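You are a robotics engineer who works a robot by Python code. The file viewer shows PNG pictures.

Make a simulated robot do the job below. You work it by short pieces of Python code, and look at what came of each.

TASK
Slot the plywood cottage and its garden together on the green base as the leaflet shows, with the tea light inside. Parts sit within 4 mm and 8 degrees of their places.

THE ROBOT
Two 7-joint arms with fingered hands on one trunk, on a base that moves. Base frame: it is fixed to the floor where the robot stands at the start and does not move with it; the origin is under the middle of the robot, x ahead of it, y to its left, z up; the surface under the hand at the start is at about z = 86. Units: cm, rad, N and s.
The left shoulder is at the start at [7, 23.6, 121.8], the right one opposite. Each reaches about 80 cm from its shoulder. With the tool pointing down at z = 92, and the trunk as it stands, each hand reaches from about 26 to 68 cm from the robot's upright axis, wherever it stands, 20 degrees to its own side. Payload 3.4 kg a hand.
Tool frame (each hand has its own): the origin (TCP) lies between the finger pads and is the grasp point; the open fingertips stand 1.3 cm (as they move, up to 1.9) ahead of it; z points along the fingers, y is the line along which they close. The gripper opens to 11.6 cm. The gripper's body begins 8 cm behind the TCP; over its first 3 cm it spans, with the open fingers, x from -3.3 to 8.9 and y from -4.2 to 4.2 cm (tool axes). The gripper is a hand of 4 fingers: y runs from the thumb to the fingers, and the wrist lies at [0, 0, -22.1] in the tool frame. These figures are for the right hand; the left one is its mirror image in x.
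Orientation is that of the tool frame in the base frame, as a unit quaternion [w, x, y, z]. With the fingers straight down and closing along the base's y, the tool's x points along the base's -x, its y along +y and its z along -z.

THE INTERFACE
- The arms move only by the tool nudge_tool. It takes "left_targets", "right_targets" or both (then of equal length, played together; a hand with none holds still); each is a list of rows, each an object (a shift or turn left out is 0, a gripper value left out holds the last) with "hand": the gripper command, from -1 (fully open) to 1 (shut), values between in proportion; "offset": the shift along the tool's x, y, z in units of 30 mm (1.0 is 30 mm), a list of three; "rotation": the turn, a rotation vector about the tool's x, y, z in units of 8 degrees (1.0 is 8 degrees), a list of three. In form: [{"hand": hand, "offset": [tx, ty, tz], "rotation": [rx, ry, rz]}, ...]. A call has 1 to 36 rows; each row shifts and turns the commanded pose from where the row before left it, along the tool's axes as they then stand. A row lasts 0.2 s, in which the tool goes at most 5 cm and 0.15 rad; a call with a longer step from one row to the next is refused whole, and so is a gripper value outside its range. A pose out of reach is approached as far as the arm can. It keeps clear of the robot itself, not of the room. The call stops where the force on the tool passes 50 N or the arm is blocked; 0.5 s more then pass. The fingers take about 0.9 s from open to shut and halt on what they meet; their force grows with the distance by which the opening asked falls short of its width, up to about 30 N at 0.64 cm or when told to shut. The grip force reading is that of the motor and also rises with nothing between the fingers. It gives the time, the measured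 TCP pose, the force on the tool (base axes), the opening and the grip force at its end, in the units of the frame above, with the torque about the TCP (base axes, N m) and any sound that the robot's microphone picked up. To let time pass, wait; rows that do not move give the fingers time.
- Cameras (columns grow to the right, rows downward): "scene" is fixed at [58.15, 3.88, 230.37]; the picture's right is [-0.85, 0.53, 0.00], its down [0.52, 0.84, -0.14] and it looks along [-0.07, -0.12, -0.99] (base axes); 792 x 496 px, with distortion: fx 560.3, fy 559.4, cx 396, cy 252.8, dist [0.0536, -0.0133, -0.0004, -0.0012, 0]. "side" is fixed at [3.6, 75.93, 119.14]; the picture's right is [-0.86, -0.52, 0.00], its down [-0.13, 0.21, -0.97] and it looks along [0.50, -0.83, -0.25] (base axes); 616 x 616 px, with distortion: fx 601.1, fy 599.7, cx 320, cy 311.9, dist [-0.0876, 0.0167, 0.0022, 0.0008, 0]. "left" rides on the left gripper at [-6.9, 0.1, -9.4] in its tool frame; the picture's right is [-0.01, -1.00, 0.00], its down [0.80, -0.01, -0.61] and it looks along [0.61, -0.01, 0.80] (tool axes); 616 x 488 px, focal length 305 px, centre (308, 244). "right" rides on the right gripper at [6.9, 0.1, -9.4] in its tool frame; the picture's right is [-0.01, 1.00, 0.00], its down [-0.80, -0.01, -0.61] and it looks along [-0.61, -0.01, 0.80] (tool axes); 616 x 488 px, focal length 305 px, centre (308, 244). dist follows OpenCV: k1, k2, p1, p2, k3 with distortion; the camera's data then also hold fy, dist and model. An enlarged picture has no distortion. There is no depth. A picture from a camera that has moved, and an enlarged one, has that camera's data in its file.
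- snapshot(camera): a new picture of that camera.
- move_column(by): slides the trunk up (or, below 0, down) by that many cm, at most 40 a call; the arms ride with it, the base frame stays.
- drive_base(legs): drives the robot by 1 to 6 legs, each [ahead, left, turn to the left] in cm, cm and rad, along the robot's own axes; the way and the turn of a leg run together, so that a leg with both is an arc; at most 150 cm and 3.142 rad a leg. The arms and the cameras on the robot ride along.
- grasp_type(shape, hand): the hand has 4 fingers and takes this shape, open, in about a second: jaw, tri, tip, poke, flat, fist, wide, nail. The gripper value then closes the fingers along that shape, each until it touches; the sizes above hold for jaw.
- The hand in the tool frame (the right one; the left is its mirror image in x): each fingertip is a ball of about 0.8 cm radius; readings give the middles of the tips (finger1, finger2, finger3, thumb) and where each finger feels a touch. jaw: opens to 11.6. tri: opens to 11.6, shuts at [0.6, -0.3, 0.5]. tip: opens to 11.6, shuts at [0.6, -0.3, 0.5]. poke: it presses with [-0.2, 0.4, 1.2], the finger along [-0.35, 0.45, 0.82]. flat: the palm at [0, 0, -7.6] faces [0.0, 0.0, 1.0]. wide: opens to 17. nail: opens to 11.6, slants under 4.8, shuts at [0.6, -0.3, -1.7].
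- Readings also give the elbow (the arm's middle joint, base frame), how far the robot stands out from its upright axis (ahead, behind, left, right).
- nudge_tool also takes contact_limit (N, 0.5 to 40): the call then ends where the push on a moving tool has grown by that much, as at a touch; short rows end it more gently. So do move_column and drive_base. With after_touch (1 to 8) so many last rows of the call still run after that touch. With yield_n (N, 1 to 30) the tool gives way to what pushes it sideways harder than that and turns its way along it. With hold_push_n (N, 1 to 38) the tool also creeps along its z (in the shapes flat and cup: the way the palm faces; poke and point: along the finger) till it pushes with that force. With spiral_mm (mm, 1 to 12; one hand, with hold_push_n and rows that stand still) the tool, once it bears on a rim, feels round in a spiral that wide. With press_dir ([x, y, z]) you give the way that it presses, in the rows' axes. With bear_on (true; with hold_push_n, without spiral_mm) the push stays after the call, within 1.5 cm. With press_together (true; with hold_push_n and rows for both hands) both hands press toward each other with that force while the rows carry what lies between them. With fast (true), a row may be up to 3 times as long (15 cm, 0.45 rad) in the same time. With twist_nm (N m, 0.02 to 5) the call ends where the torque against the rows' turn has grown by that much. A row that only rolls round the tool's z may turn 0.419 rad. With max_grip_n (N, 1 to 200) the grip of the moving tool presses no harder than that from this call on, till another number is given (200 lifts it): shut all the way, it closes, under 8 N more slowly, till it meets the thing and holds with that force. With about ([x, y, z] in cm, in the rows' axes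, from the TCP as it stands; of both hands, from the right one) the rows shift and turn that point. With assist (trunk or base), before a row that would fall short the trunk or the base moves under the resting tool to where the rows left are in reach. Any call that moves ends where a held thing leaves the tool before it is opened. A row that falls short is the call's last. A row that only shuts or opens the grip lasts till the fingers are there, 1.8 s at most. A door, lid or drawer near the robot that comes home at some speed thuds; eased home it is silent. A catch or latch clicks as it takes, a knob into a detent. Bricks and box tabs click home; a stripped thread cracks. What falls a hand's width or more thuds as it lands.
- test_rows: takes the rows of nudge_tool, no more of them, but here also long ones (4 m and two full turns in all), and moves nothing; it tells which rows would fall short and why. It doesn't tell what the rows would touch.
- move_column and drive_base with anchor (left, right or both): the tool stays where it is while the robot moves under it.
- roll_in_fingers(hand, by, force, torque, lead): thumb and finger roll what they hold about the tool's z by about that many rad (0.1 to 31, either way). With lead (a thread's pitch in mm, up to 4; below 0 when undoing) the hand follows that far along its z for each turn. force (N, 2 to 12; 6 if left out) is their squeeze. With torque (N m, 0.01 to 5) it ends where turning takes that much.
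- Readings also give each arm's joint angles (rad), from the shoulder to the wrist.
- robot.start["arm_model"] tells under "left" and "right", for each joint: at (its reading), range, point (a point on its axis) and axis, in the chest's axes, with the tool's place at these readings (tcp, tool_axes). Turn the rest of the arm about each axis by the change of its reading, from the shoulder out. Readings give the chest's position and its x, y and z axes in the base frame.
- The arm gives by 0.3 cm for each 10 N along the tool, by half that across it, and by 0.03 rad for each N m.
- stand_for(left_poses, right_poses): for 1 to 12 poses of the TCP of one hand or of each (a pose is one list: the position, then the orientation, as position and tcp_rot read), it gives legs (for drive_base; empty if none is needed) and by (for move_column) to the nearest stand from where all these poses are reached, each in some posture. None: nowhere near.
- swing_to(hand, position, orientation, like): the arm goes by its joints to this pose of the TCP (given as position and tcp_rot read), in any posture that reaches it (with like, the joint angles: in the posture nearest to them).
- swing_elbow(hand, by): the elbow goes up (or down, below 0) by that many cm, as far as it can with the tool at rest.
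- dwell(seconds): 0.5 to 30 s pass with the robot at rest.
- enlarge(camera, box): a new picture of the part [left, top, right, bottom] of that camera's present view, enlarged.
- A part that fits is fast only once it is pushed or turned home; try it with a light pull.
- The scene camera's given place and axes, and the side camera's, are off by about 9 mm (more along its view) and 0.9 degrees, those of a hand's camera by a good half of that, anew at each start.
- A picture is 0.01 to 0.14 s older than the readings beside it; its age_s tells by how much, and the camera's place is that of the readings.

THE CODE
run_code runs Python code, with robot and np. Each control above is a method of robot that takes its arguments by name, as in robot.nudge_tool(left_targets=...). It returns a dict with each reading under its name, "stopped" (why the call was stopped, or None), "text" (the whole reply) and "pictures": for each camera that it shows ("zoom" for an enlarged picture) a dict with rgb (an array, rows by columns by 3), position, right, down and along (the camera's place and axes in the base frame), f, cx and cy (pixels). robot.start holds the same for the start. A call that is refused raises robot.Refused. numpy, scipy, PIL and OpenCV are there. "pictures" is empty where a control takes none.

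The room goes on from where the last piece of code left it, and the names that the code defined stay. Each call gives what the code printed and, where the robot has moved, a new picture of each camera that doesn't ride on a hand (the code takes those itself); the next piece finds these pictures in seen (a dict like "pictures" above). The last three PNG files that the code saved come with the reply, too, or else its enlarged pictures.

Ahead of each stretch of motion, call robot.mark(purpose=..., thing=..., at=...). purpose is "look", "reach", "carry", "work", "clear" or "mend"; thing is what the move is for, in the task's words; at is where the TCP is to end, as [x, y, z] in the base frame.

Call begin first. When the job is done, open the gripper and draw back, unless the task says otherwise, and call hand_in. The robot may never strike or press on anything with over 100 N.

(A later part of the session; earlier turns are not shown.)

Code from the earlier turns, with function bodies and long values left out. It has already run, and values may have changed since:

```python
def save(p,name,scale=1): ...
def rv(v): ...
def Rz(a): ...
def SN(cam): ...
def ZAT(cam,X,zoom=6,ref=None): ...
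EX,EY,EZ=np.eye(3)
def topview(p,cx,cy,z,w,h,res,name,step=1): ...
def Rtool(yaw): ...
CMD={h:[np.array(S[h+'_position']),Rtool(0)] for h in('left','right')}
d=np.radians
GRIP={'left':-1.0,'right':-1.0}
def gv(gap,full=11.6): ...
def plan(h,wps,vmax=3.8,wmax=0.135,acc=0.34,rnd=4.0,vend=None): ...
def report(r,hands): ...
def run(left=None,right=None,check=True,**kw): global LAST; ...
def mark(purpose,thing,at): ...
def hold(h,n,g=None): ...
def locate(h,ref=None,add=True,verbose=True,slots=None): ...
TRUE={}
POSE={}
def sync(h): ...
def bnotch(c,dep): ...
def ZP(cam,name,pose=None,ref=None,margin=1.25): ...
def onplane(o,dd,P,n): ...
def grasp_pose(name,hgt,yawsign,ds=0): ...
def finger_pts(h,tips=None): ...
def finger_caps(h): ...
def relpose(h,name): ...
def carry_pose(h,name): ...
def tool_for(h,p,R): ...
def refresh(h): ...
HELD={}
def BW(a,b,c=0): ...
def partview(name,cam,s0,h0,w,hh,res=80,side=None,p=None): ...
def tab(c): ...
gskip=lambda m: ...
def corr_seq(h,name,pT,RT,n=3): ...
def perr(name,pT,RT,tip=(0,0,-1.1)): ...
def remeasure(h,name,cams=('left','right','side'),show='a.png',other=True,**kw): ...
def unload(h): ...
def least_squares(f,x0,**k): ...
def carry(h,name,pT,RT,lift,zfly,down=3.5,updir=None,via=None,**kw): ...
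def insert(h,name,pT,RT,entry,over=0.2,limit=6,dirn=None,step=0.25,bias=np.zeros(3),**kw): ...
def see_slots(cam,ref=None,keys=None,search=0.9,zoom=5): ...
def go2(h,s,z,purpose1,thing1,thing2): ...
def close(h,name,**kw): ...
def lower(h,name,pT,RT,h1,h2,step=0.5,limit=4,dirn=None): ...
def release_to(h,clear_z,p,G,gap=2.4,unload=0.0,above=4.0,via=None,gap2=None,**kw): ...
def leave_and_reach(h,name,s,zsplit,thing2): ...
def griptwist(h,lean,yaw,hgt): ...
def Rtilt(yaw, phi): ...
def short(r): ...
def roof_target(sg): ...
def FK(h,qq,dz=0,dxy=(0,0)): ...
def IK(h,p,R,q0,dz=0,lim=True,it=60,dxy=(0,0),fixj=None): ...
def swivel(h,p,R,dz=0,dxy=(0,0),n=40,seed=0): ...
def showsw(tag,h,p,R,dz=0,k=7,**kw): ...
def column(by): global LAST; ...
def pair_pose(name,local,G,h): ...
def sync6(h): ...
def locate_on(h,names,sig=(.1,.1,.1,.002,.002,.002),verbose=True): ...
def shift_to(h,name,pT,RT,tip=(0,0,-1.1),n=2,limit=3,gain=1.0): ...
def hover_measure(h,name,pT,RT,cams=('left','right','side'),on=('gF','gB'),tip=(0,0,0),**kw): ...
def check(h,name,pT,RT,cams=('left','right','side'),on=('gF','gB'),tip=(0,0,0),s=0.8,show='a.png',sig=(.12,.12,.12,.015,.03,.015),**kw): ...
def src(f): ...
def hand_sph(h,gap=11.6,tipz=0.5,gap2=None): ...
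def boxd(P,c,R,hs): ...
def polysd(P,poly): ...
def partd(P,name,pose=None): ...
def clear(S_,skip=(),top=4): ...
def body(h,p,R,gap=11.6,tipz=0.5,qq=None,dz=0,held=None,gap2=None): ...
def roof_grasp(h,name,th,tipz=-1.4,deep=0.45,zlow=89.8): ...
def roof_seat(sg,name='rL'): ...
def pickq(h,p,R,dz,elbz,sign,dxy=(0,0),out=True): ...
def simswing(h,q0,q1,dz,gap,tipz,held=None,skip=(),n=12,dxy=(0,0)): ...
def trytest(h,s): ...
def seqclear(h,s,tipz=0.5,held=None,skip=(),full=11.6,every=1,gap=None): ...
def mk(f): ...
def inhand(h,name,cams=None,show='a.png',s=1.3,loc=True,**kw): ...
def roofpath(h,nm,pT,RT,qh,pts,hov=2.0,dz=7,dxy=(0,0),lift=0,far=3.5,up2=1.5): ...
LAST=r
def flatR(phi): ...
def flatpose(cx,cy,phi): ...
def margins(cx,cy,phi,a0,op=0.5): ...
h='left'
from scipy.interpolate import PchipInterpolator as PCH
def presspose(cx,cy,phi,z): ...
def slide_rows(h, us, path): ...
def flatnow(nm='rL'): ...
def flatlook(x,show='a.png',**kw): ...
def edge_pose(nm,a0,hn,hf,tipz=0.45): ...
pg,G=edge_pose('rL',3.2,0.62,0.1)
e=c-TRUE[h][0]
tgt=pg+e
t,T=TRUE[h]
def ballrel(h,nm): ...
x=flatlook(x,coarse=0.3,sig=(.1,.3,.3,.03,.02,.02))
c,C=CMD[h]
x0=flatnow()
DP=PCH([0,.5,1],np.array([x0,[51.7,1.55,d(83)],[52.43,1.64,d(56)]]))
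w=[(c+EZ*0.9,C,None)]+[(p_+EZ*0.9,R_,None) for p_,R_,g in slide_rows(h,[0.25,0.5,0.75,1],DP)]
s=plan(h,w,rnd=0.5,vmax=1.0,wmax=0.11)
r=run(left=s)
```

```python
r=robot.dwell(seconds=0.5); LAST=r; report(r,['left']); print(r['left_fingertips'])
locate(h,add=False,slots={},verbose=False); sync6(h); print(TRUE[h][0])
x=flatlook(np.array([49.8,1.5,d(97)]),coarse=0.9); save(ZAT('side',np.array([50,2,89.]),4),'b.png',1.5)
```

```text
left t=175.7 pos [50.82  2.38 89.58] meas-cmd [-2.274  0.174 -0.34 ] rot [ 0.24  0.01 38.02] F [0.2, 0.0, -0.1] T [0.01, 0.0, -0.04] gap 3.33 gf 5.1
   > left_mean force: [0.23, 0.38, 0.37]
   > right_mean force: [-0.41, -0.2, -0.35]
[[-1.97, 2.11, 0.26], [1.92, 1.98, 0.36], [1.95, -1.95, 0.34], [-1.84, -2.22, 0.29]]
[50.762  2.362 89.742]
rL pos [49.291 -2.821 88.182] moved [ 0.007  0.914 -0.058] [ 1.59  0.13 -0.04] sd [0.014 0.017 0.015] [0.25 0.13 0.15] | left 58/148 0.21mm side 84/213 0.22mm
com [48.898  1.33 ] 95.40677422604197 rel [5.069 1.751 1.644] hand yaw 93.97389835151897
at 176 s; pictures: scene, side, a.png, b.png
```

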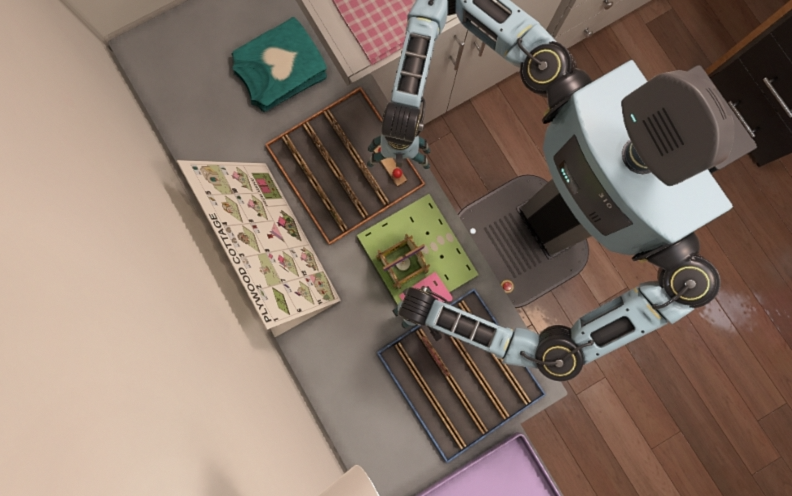

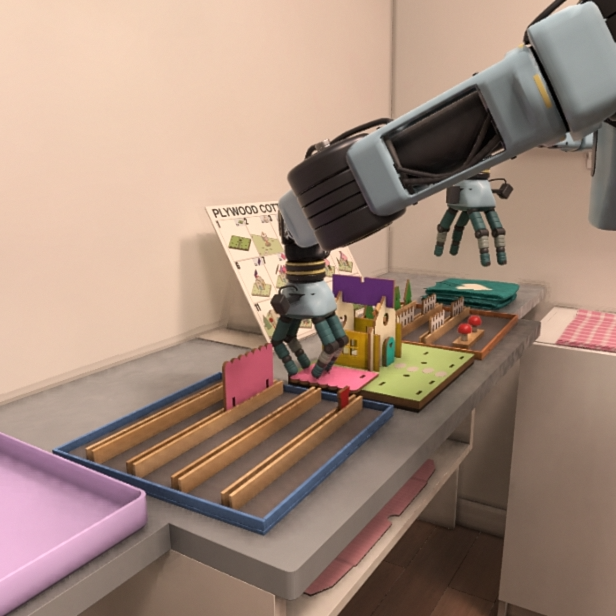

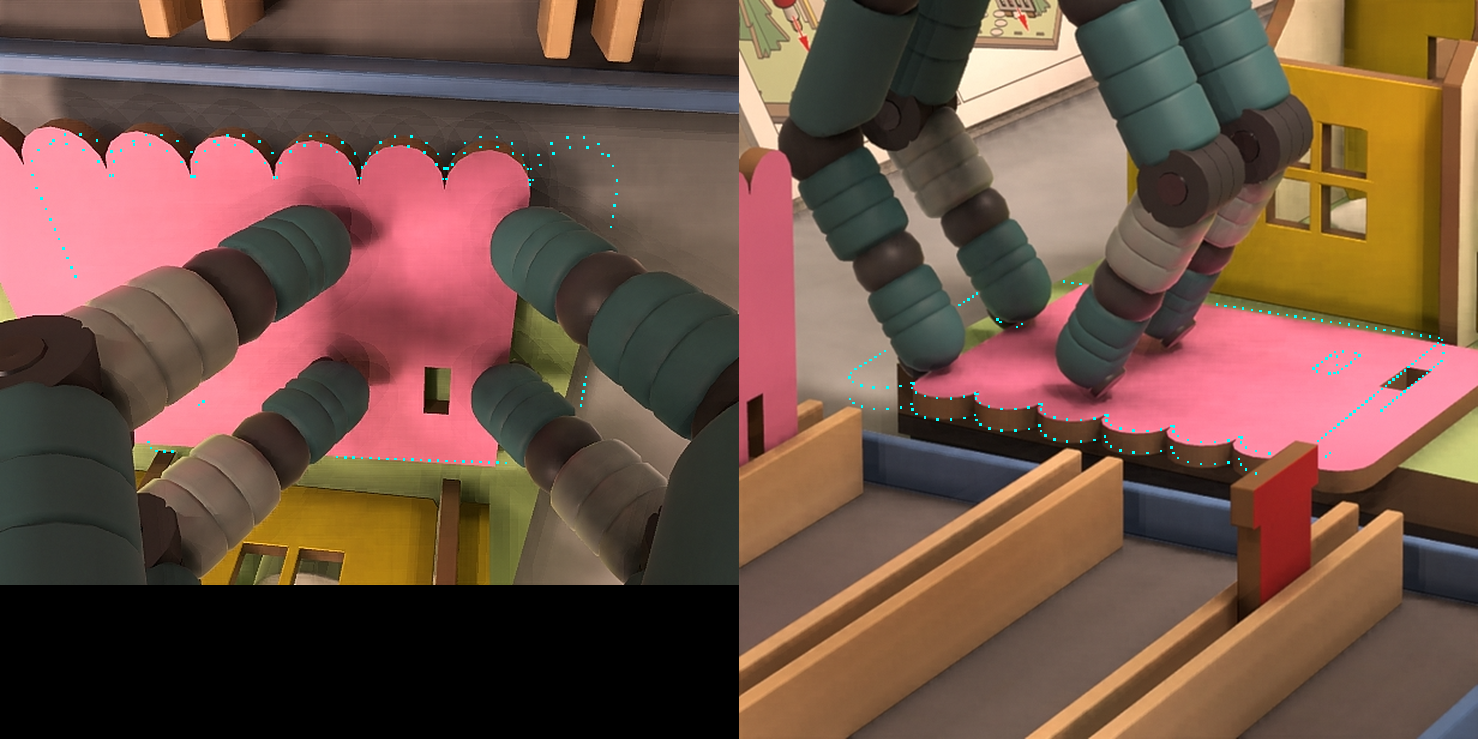

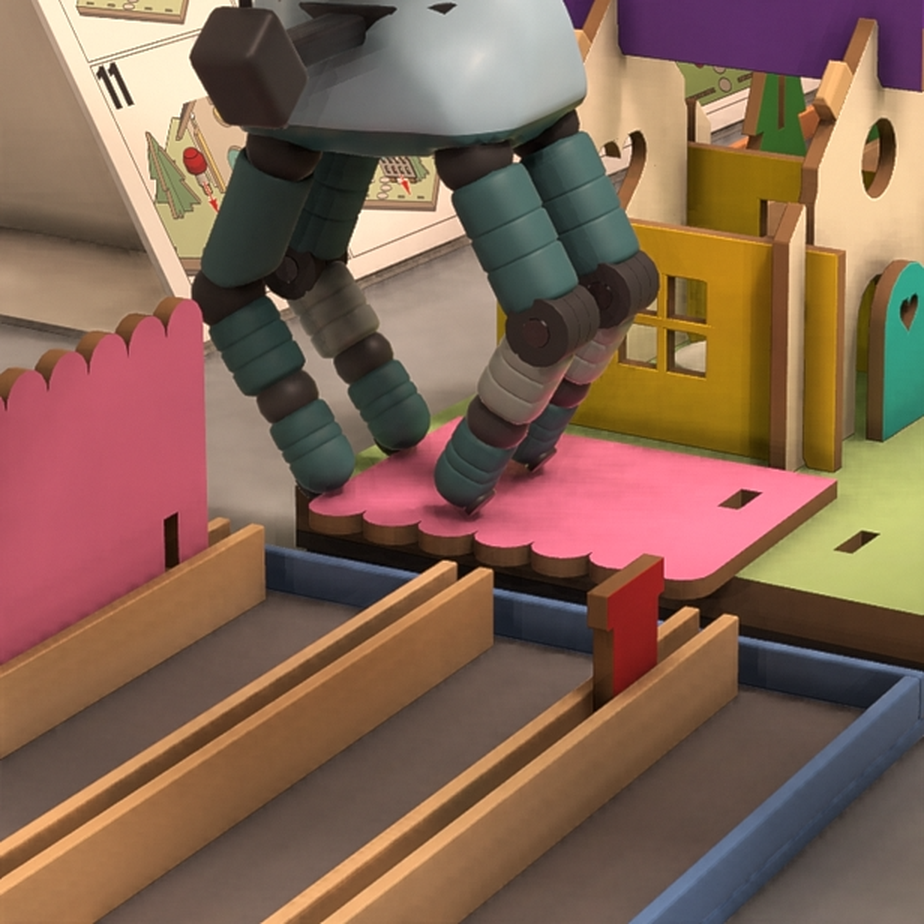

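```python
x=flatlook(np.array([47.3,1.3,d(94)]),coarse=0.6,show=None)
c,C=CMD[h]; pg,G=edge_pose('rL',1.6,0.58,0.58,0.5); print(pg)
s=[(c+EZ*0.5,C,gv(3.6,17))]; keep=(CMD[h],GRIP[h]); CMD[h]=[s[0][0],C]; GRIP[h]=s[0][2]
s+=plan(h,[(c+EZ*1.1,C,gv(5,17)),(pg+EZ*1.8,G,gv(12.4,17)),(pg+EZ*1.3,G,gv(12.4,17))],rnd=0.7,vmax=1.3); CMD[h],GRIP[h]=keep
print(min(clear(body(h,p_,R_,(1-g)/2*17),skip=('rL','base'))[0] for p_,R_,g in s))
mark('mend','left roof panel',s[-1][0]); r=run(left=s,max_grip_n=8); print(r['left_fingertips'])
locate(h,add=False,slots={}); x=flatlook(x,coarse=0.6); ballrel(h,'rL')
```

```text
rL pos [47.312 -2.847 88.191] moved [-0.009  0.185  0.031] [1.24 0.03 0.02] sd [0.011 0.009 0.011] [0.14 0.12 0.11] | left 168/178 0.13mm side 229/238 0.11mm
com [47.112  1.318] 92.75511697451886 rel [4.958 3.725 1.729] hand yaw 93.97389835151897
[47.144  0.649 89.26 ]
(1.55, 'gF', 'prox')
left t=178.2 pos [47.1   0.64 90.46] meas-cmd [-0.044 -0.009 -0.1  ] rot [-0.08 -0.24  0.16] F [-0.6, -0.1, 0.1] T [0.01, 0.02, 0.0] gap 12.54 gf 0.0
   > left joints allow a turn about the tool's z of: [4.189, -2.269]
[[-1.97, 7.0, 0.26], [1.98, 7.02, 0.28], [1.89, -6.99, 0.15], [-1.91, -7.04, 0.24]]
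left located with [] cost 0.0 tcp [47.144  0.629 90.575] vs est [0. 0. 0.] vs cmd [-0.001 -0.019  0.015] [-0.15 -0.21  0.17]
rL pos [47.066 -2.891 88.216] moved [-0.028  0.22  -0.032] [0.38 0.1  0.04] sd [0.01  0.009 0.012] [0.13 0.13 0.09] | left 261/264 0.16mm side 175/256 0.08mm
com [46.894  1.275] 92.37177194696201 rel [3.505 0.266 2.369] hand yaw 92.92926889944114
balls in panel frame [[-2.07, 6.8, 5.41], [-2.06, 6.78, 1.46], [-2.25, -7.23, 1.69], [-2.15, -7.24, 5.49]]
at 178 s; pictures: scene, side, a.png
```

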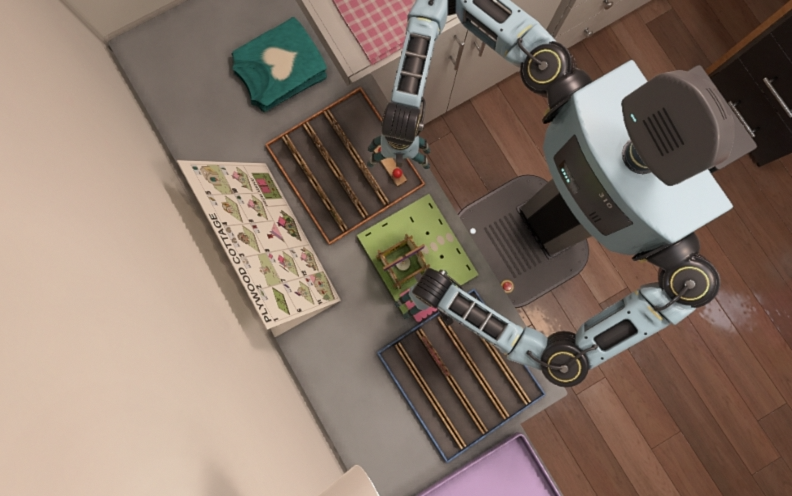

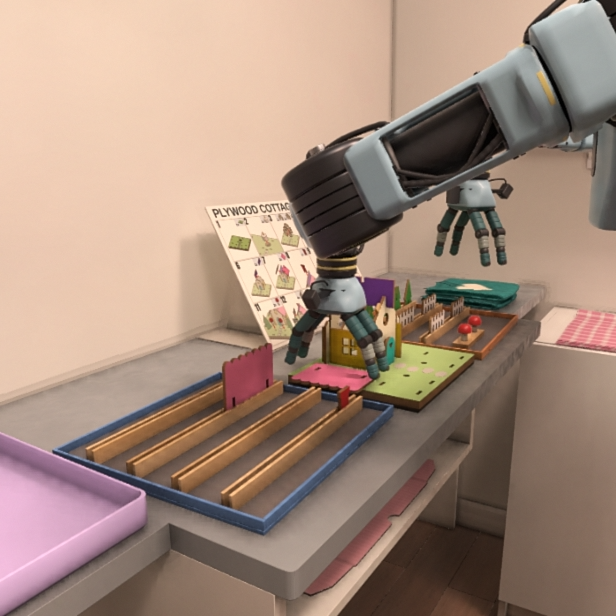

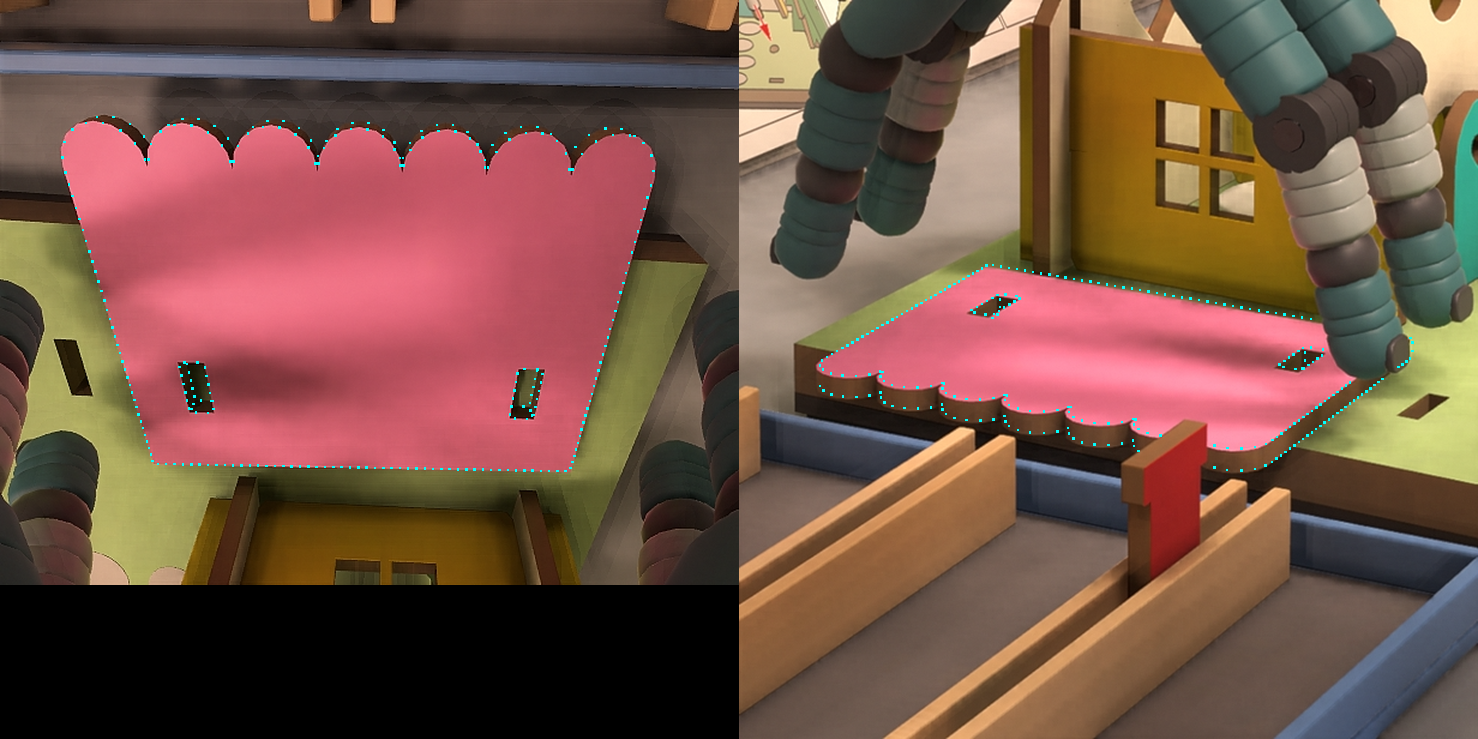

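```python
c,C=CMD[h]; pg,G=edge_pose('rL',1.6,0.62,0.62,0.5)
s=[(c+(pg-c)*u,G,gv(g_,17)) for u,g_ in((0.35,12.4),(0.7,12.0),(0.92,11.5),(1,11.45))]
mark('mend','left roof panel',pg); r=run(left=s,contact_limit=3)
locate(h,add=False,slots={},verbose=False); x=flatlook(x,coarse=0.3,show=None); ballrel(h,'rL')
if r['stopped']: sync(h)
t,T=TRUE[h]; zb=np.mean([(t+T@np.array(tp))[2] for tp in r['left_fingertips']]); print('ball z',zb)
assert 88.68<zb<89.0
c,C=CMD[h]; dzc=np.clip(88.8-zb,-0.15,0.1)
def cagepose(x,z): return np.array([x[0],x[1],z])+Rz(x[2])@np.array([3.5-4.17,0,0]),Rtool(x[2])
p1,R1=cagepose([52.55,1.64,d(93.5)],c[2]+dzc)
s=plan(h,[(p1,R1,None)],vmax=0.9); mark('mend','left roof panel',p1); r=run(left=s,contact_limit=6)
locate(h,add=False,slots={}); x=flatlook(np.array([52.4,1.6,d(93)]),coarse=0.6); ballrel(h,'rL')
```

```text
left t=179.4 pos [46.87  0.56 89.17] meas-cmd [-0.051 -0.046 -0.13 ] rot [ 0.    0.   -0.02] F [0.2, -0.2, -0.8] T [0.01, 0.02, 0.04] gap 11.54 gf 0.0
   > left joints allow a turn about the tool's z of: [4.189, -2.269]
rL pos [47.104 -2.813 88.184] moved [ 0.001 -0.042  0.077] [ 0.02  0.07 -0.  ] sd [0.008 0.007 0.01 ] [0.11 0.1  0.09] | left 258/262 0.05mm side 212/219 0.07mm
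com [46.933  1.354] 92.3538328591976 rel [ 3.32  -0.063  1.077] hand yaw 92.37902168138925
balls in panel frame [[-0.55, 6.62, 5.2], [-0.54, 6.62, 1.38], [-0.67, -6.44, 1.46], [-0.63, -6.55, 5.26]]
ball z 88.77793142905057
left t=182.7 pos [52.58  0.87 89.18] meas-cmd [-0.011 -0.101 -0.142] rot [ 0.    0.   -0.18] F [0.6, -1.2, -0.6] T [0.0, 0.01, -0.01] gap 11.56 gf 0.1
   > left joints allow a turn about the tool's z of: [4.014, -2.094]
left located with [] cost 0.0 tcp [52.547  0.861 89.22 ] vs est [0. 0. 0.] vs cmd [-0.044 -0.11  -0.102] [-0.09  0.01 -0.13]
rL pos [52.441 -2.569 88.183] moved [-0.001  0.165  0.005] [0.17 0.02 0.03] sd [0.009 0.008 0.011] [0.12 0.11 0.11] | left 253/256 0.07mm side 161/182 0.19mm
com [52.235  1.596] 92.82591589747712 rel [3.416 0.307 1.043] hand yaw 93.37113897550748
balls in panel frame [[-0.53, 6.37, 5.19], [-0.63, 6.38, 1.45], [-0.65, -6.92, 1.57], [-0.59, -6.88, 5.42]]
at 183 s; pictures: scene, side, a.png
```

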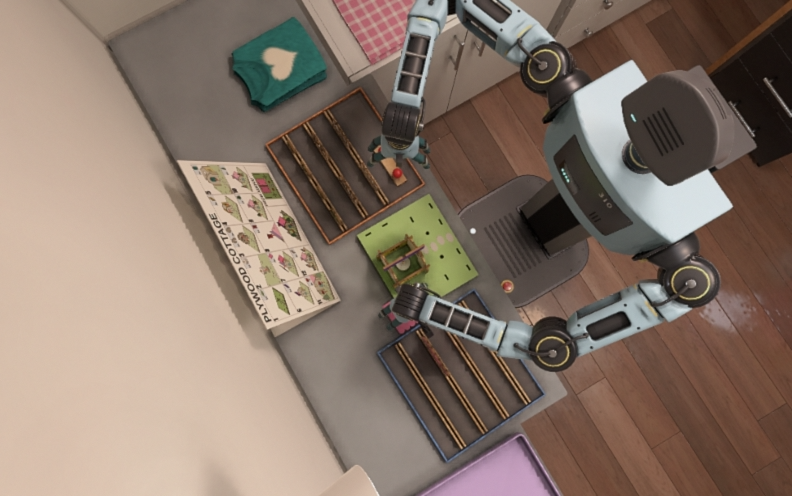

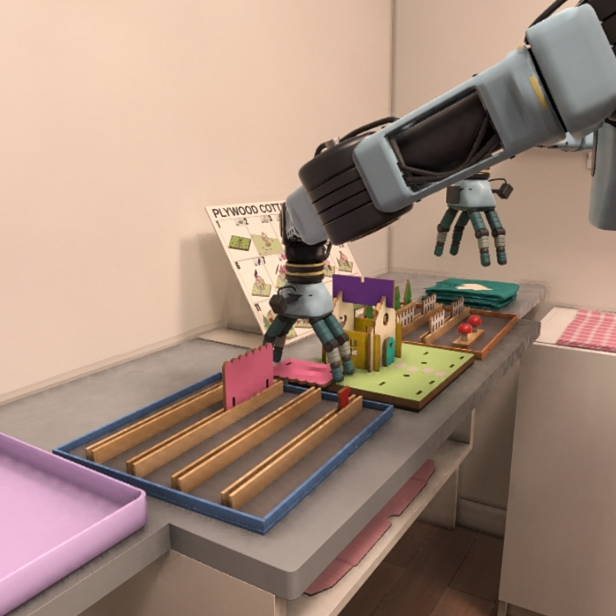

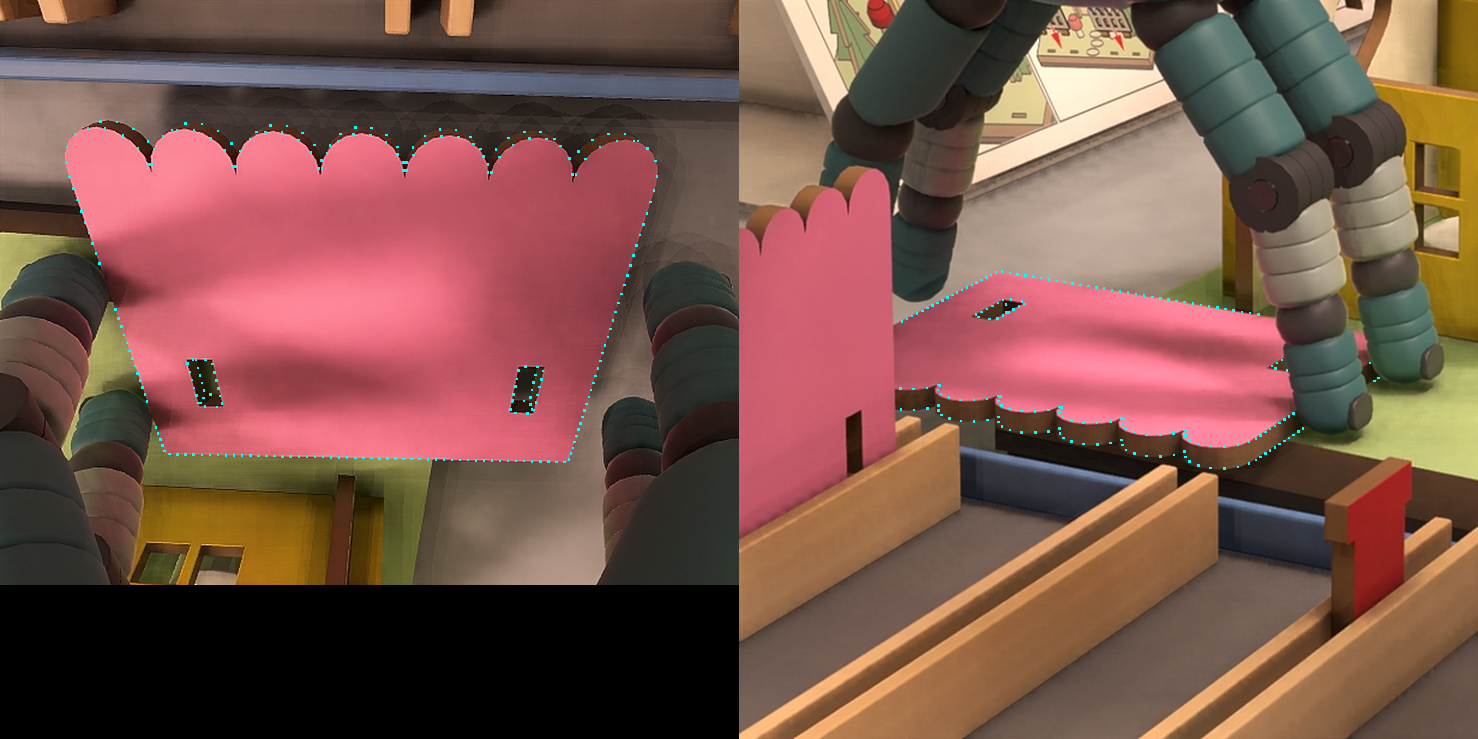

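```python
c,C=CMD[h]; zc=c[2]; e=(c-TRUE[h][0])*np.array([0.5,0.5,0]); x0=flatnow()
s=[(cagepose([52.4,1.58,d(a)],zc)[0]+e,Rtool(d(a)),gv(11.1,17)) for a in(93,92,89,85,81,77,74,72.5,72)]
mark('mend','left roof panel',s[-1][0]); r=run(left=s,contact_limit=5)
locate(h,add=False,slots={}); x=flatlook(np.array([52.35,1.6,d(75)]),coarse=0.6); ballrel(h,'rL'); print(margins(*x,3.4))
```

```text
left t=184.9 pos [52.07  0.91 89.32] meas-cmd [-0.145 -0.088 -0.002] rot [0.09 0.07 0.18] F [0.0, 0.0, -0.1] T [0.02, 0.0, -0.01] gap 11.21 gf 0.0
   > left joints allow a turn about the tool's z of: [3.665, -2.443]
left located with [] cost 0.0 tcp [52.148  0.965 89.343] vs est [0. 0. 0.] vs cmd [-0.067 -0.033  0.021] [0.04 0.02 0.13]
rL pos [51.292 -2.279 88.197] moved [-0.013  0.031  0.15 ] [-0.17  0.05  0.  ] sd [0.008 0.008 0.01 ] [0.11 0.1  0.09] | left 249/254 0.07mm side 163/163 0.07mm
com [52.359  1.752] 75.17158079557532 rel [ 3.35  -0.181  1.143] hand yaw 72.13414753647814
balls in panel frame [[-0.71, 6.33, 5.54], [-0.64, 6.43, 1.77], [-0.68, -6.26, 1.17], [-0.66, -6.47, 4.9]]
{'plate': np.float64(0.9235019921331925), 'base': np.float64(-0.5499040137367959), 'tray': np.float64(-0.2699999999999906), 'com': np.float64(1.0275503493340605)}
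at 185 s; pictures: scene, side, a.png
```

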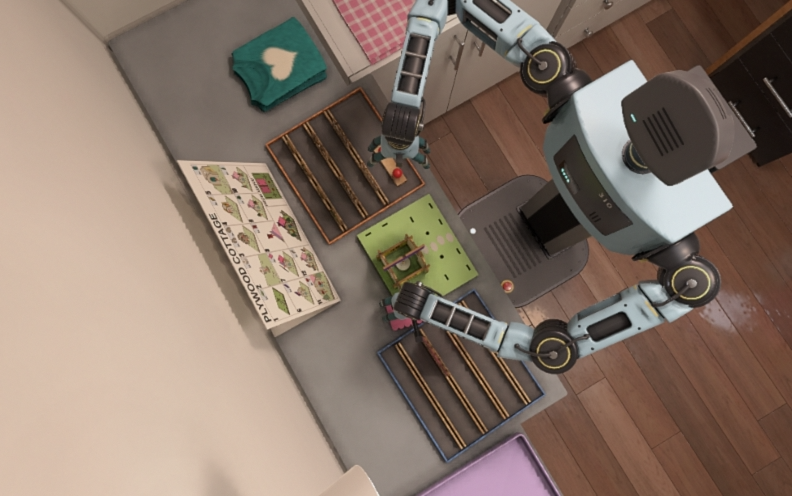

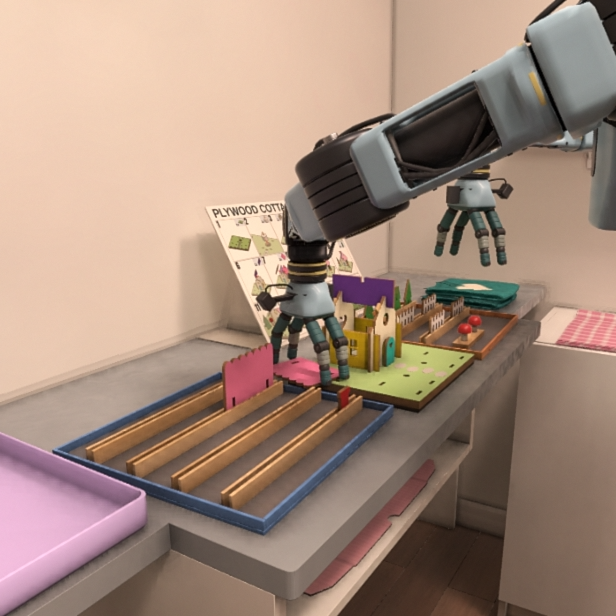

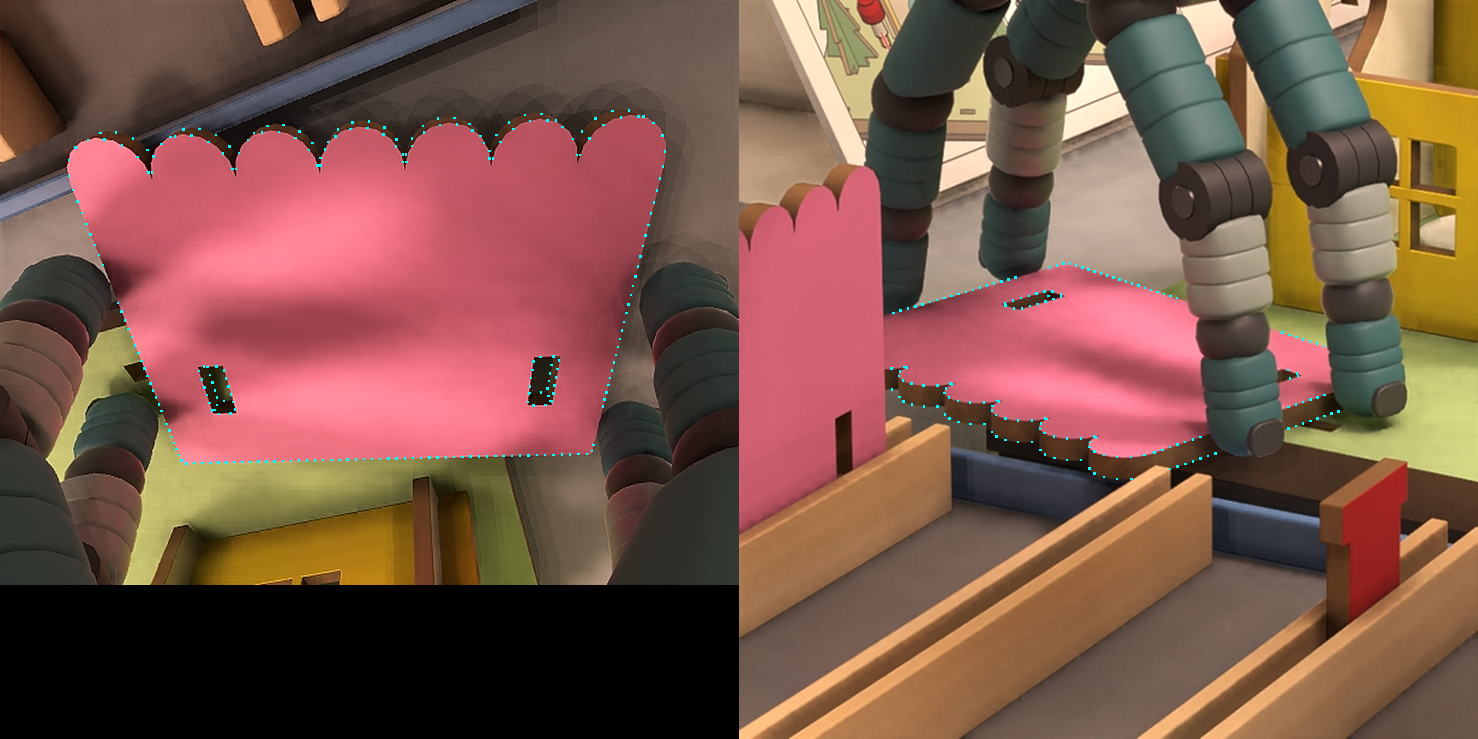

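```python
s=[(cagepose([52.43,1.55,d(a)],zc-0.05)[0]+e,Rtool(d(a)),GRIP[h]) for a in(70.5,67.5,63.5,59.5,56,53.8,53)]
mark('mend','left roof panel',s[-1][0]); r=run(left=s,contact_limit=5)
locate(h,add=False,slots={}); x=flatlook(np.array([52.4,1.75,d(56)]),coarse=0.6); ballrel(h,'rL')
for a0 in(3.0,3.2,3.4,3.6): print(a0,{k:round(float(v),2) for k,v in margins(*x,a0,0.35).items()})
topview(SN('left'),51,4,88.43,16,16,55,'b.png')
```

```text
left t=186.8 pos [52.01  1.07 89.25] meas-cmd [-0.039  0.    -0.022] rot [0.21 0.1  0.13] F [0.2, -0.4, -0.3] T [-0.05, 0.0, 0.01] gap 11.21 gf 0.0
   > left joints allow a turn about the tool's z of: [3.316, -2.793]
left located with [] cost 0.0 tcp [52.023  1.026 89.291] vs est [0. 0. 0.] vs cmd [-0.026 -0.044  0.019] [0.15 0.09 0.04]
rL pos [50.061 -1.815 88.191] moved [-0.004 -0.08  -0.093] [ 0.35  0.1  -0.03] sd [0.009 0.01  0.011] [0.13 0.12 0.09] | left 246/253 0.15mm side 141/164 0.14mm
com [52.414  1.628] 55.64966275560451 rel [ 3.45  -0.144  1.096] hand yaw 53.03544415110583
balls in panel frame [[-0.69, 6.32, 5.59], [-0.61, 6.4, 1.82], [-0.62, -6.29, 1.31], [-0.6, -6.48, 5.05]]
3.0 {'plate': 0.49, 'base': 0.22, 'tray': 0.11, 'com': 1.15}
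3.2 {'plate': 0.49, 'base': 0.38, 'tray': 0.24, 'com': 1.15}
3.4 {'plate': 0.49, 'base': 0.54, 'tray': 0.38, 'com': 1.15}
3.6 {'plate': 0.49, 'base': 0.71, 'tray': 0.46, 'com': 1.15}
at 187 s; pictures: scene, side, a.png, b.png
```

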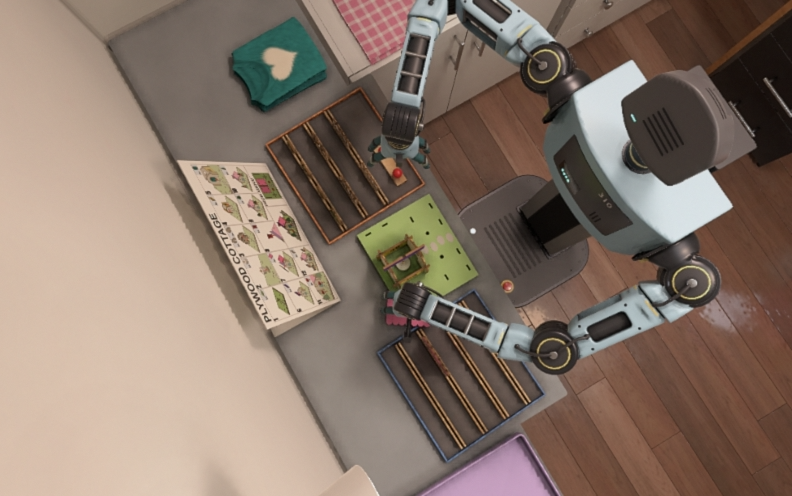

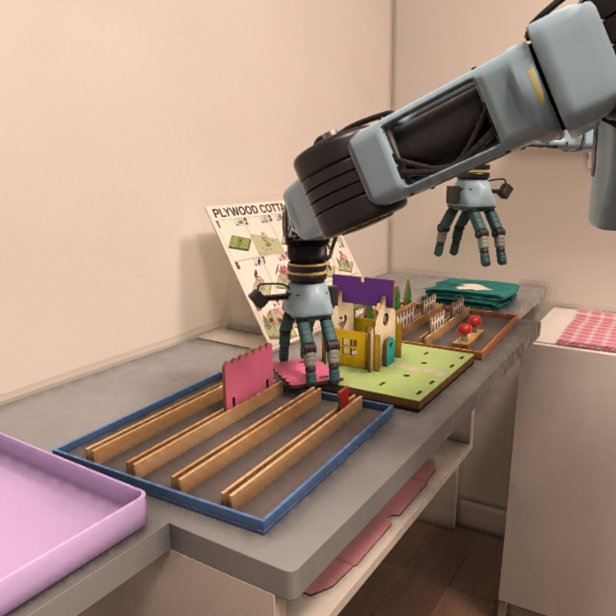

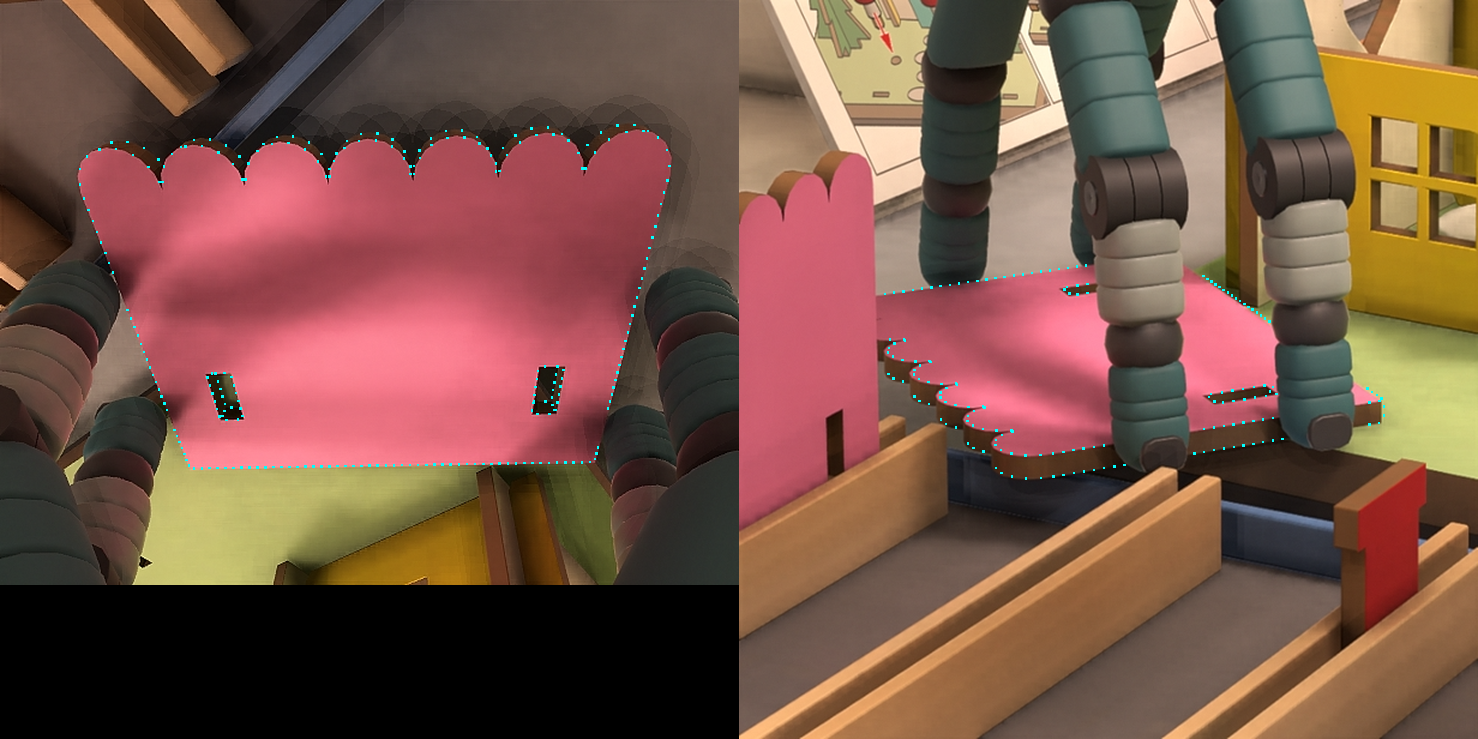

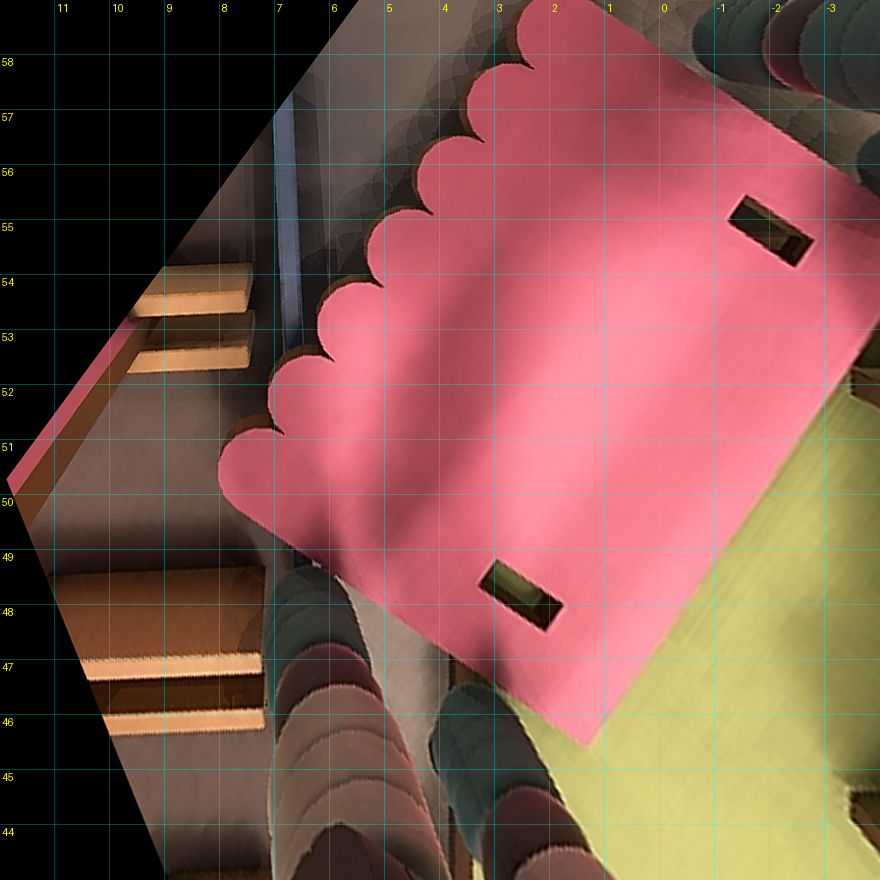

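```python
c,C=CMD[h]; pg,G=edge_pose('rL',3.35,0,0,0.55); print(pg); go=gv(11.8,17)
s=[(c+EZ*0.2,rv([0,0,d(1.5)])@C,go),(c+(pg-c)*np.array([.3,.3,0])+EZ*0.3,G,go),(c+(pg-c)*np.array([.75,.75,0])+EZ*0.25,G,go),(c+(pg-c)*np.array([1,1,0]),G,go),(pg+EZ*0.3,G,go),(pg+EZ*0.08,G,go),(pg+EZ*0.03,G,go)]
mark('mend','left roof panel',pg); r=run(left=s,contact_limit=3)
locate(h,add=False,slots={}); x=flatlook(x,coarse=0.3); ballrel(h,'rL'); print(r['left_fingertips'])
```

```text
[53.023  2.52  88.73 ]
left t=188.6 pos [53.08  2.52 88.71] meas-cmd [ 0.057  0.    -0.05 ] rot [ 0.15 -0.05 -0.11] F [-0.8, 0.0, -0.5] T [0.0, 0.02, 0.0] gap 11.58 gf 0.1
   > left joints allow a turn about the tool's z of: [3.316, -2.793]
left located with [] cost 0.0 tcp [53.058  2.438 88.78 ] vs est [0. 0. 0.] vs cmd [ 0.034 -0.081  0.02 ] [ 0.09 -0.02 -0.08]
rL pos [50.107 -1.802 88.183] moved [ 0.003 -0.038  0.036] [ 0.1   0.09 -0.07] sd [0.011 0.01  0.013] [0.15 0.12 0.11] | left 263/269 0.15mm side 136/138 0.18mm
com [52.466  1.637] 55.55278993434211 rel [5.167 0.036 0.589] hand yaw 55.568064920317006
balls in panel frame [[-0.22, 6.74, 7.07], [-0.1, 6.71, 3.28], [-0.16, -6.73, 3.29], [-0.2, -6.78, 7.07]]
[[-1.91, 6.77, 0.4], [1.88, 6.75, 0.51], [1.88, -6.69, 0.43], [-1.9, -6.75, 0.4]]
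at 189 s; pictures: scene, side, a.png
```

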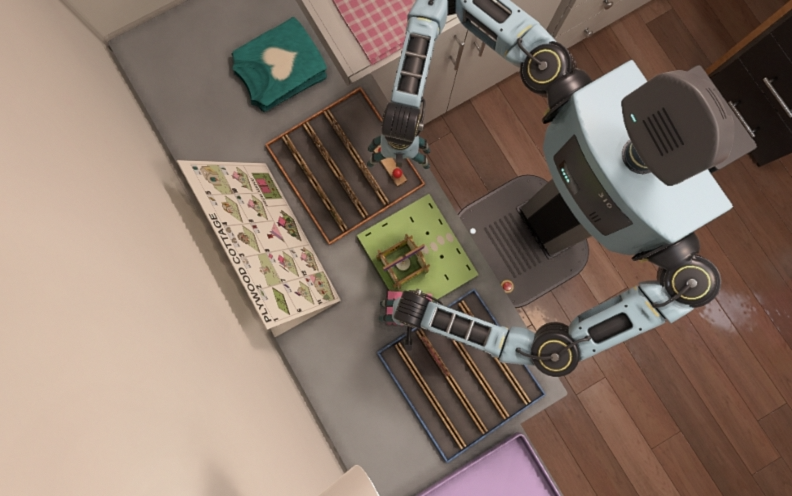

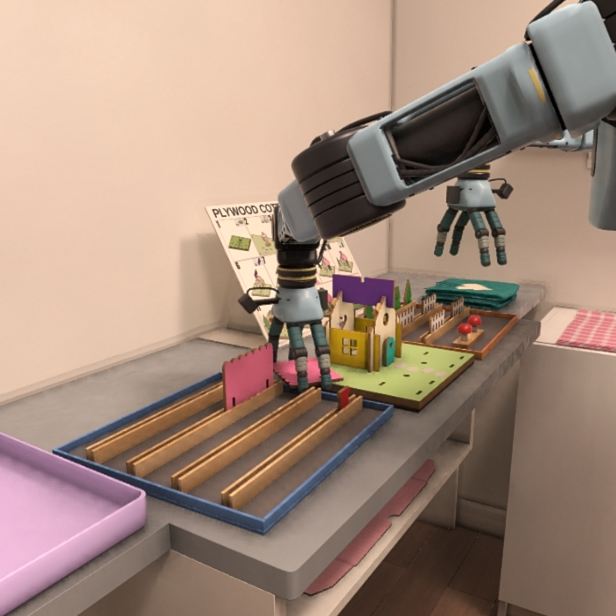

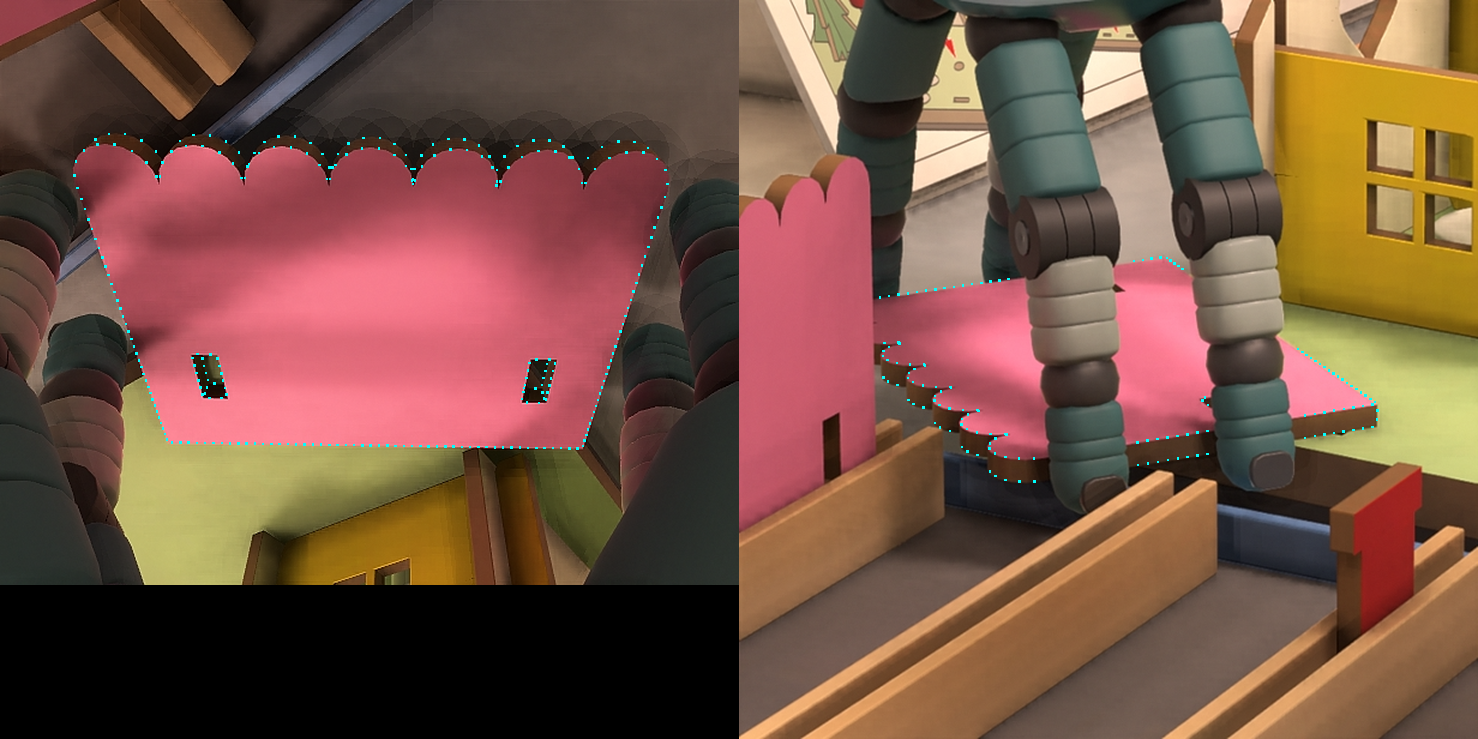

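```python
c,C=CMD[h]; mark('mend','left roof panel',c-EZ*0.2)
r=run(left=[(c-EZ*0.2,C,GRIP[h]),(c-EZ*0.2,C,GRIP[h]),(c-EZ*0.2,C,1.0)],max_grip_n=7)
if r['left_gripper_force']<5: r=run(left=hold(h,1,1.0))
locate(h,add=False,slots={}); x=flatlook(x,coarse=0.3,sig=(.15,.3,.3,.03,.02,.02)); ballrel(h,'rL'); print(r['left_fingertips'])
```

```text
left t=190.0 pos [52.86  2.47 88.51] meas-cmd [-0.163 -0.05  -0.05 ] rot [ 0.15 -0.05 -0.11] F [-0.6, -0.6, 1.0] T [0.01, 0.04, -0.01] gap 10.88 gf 7.1
   > left_mean force: [0.36, -0.09, 0.28]
   > left_touch: [[-1.95, 5.72, -0.03], [1.88, 5.64, 0.04], [1.88, -5.56, 0.0], [-1.97, -5.53, 0.01]]
   > right_mean force: [-0.07, 0.12, 0.03]
   > left joints allow a turn about the tool's z of: [3.316, -2.793]
left located with [] cost 0.0 tcp [52.958  2.488 88.567] vs est [0. 0. 0.] vs cmd [-0.066 -0.032  0.007] [ 0.12 -0.05 -0.13]
rL pos [49.997 -1.744 88.25 ] moved [-0.043  0.155 -0.014] [-0.42  0.37 -0.3 ] sd [0.012 0.01  0.014] [0.15 0.15 0.14] | left 232/243 0.14mm side 105/131 0.21mm
com [52.33   1.712] 55.97379273035072 rel [5.165 0.045 0.305] hand yaw 55.52431082781355
balls in panel frame [[0.05, 6.35, 7.18], [0.12, 6.26, 3.35], [0.18, -6.3, 3.22], [0.19, -6.2, 7.05]]
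[[-1.96, 6.45, 0.45], [1.87, 6.33, 0.49], [1.9, -6.23, 0.48], [-1.93, -6.1, 0.52]]
at 190 s; pictures: scene, side, a.png
```

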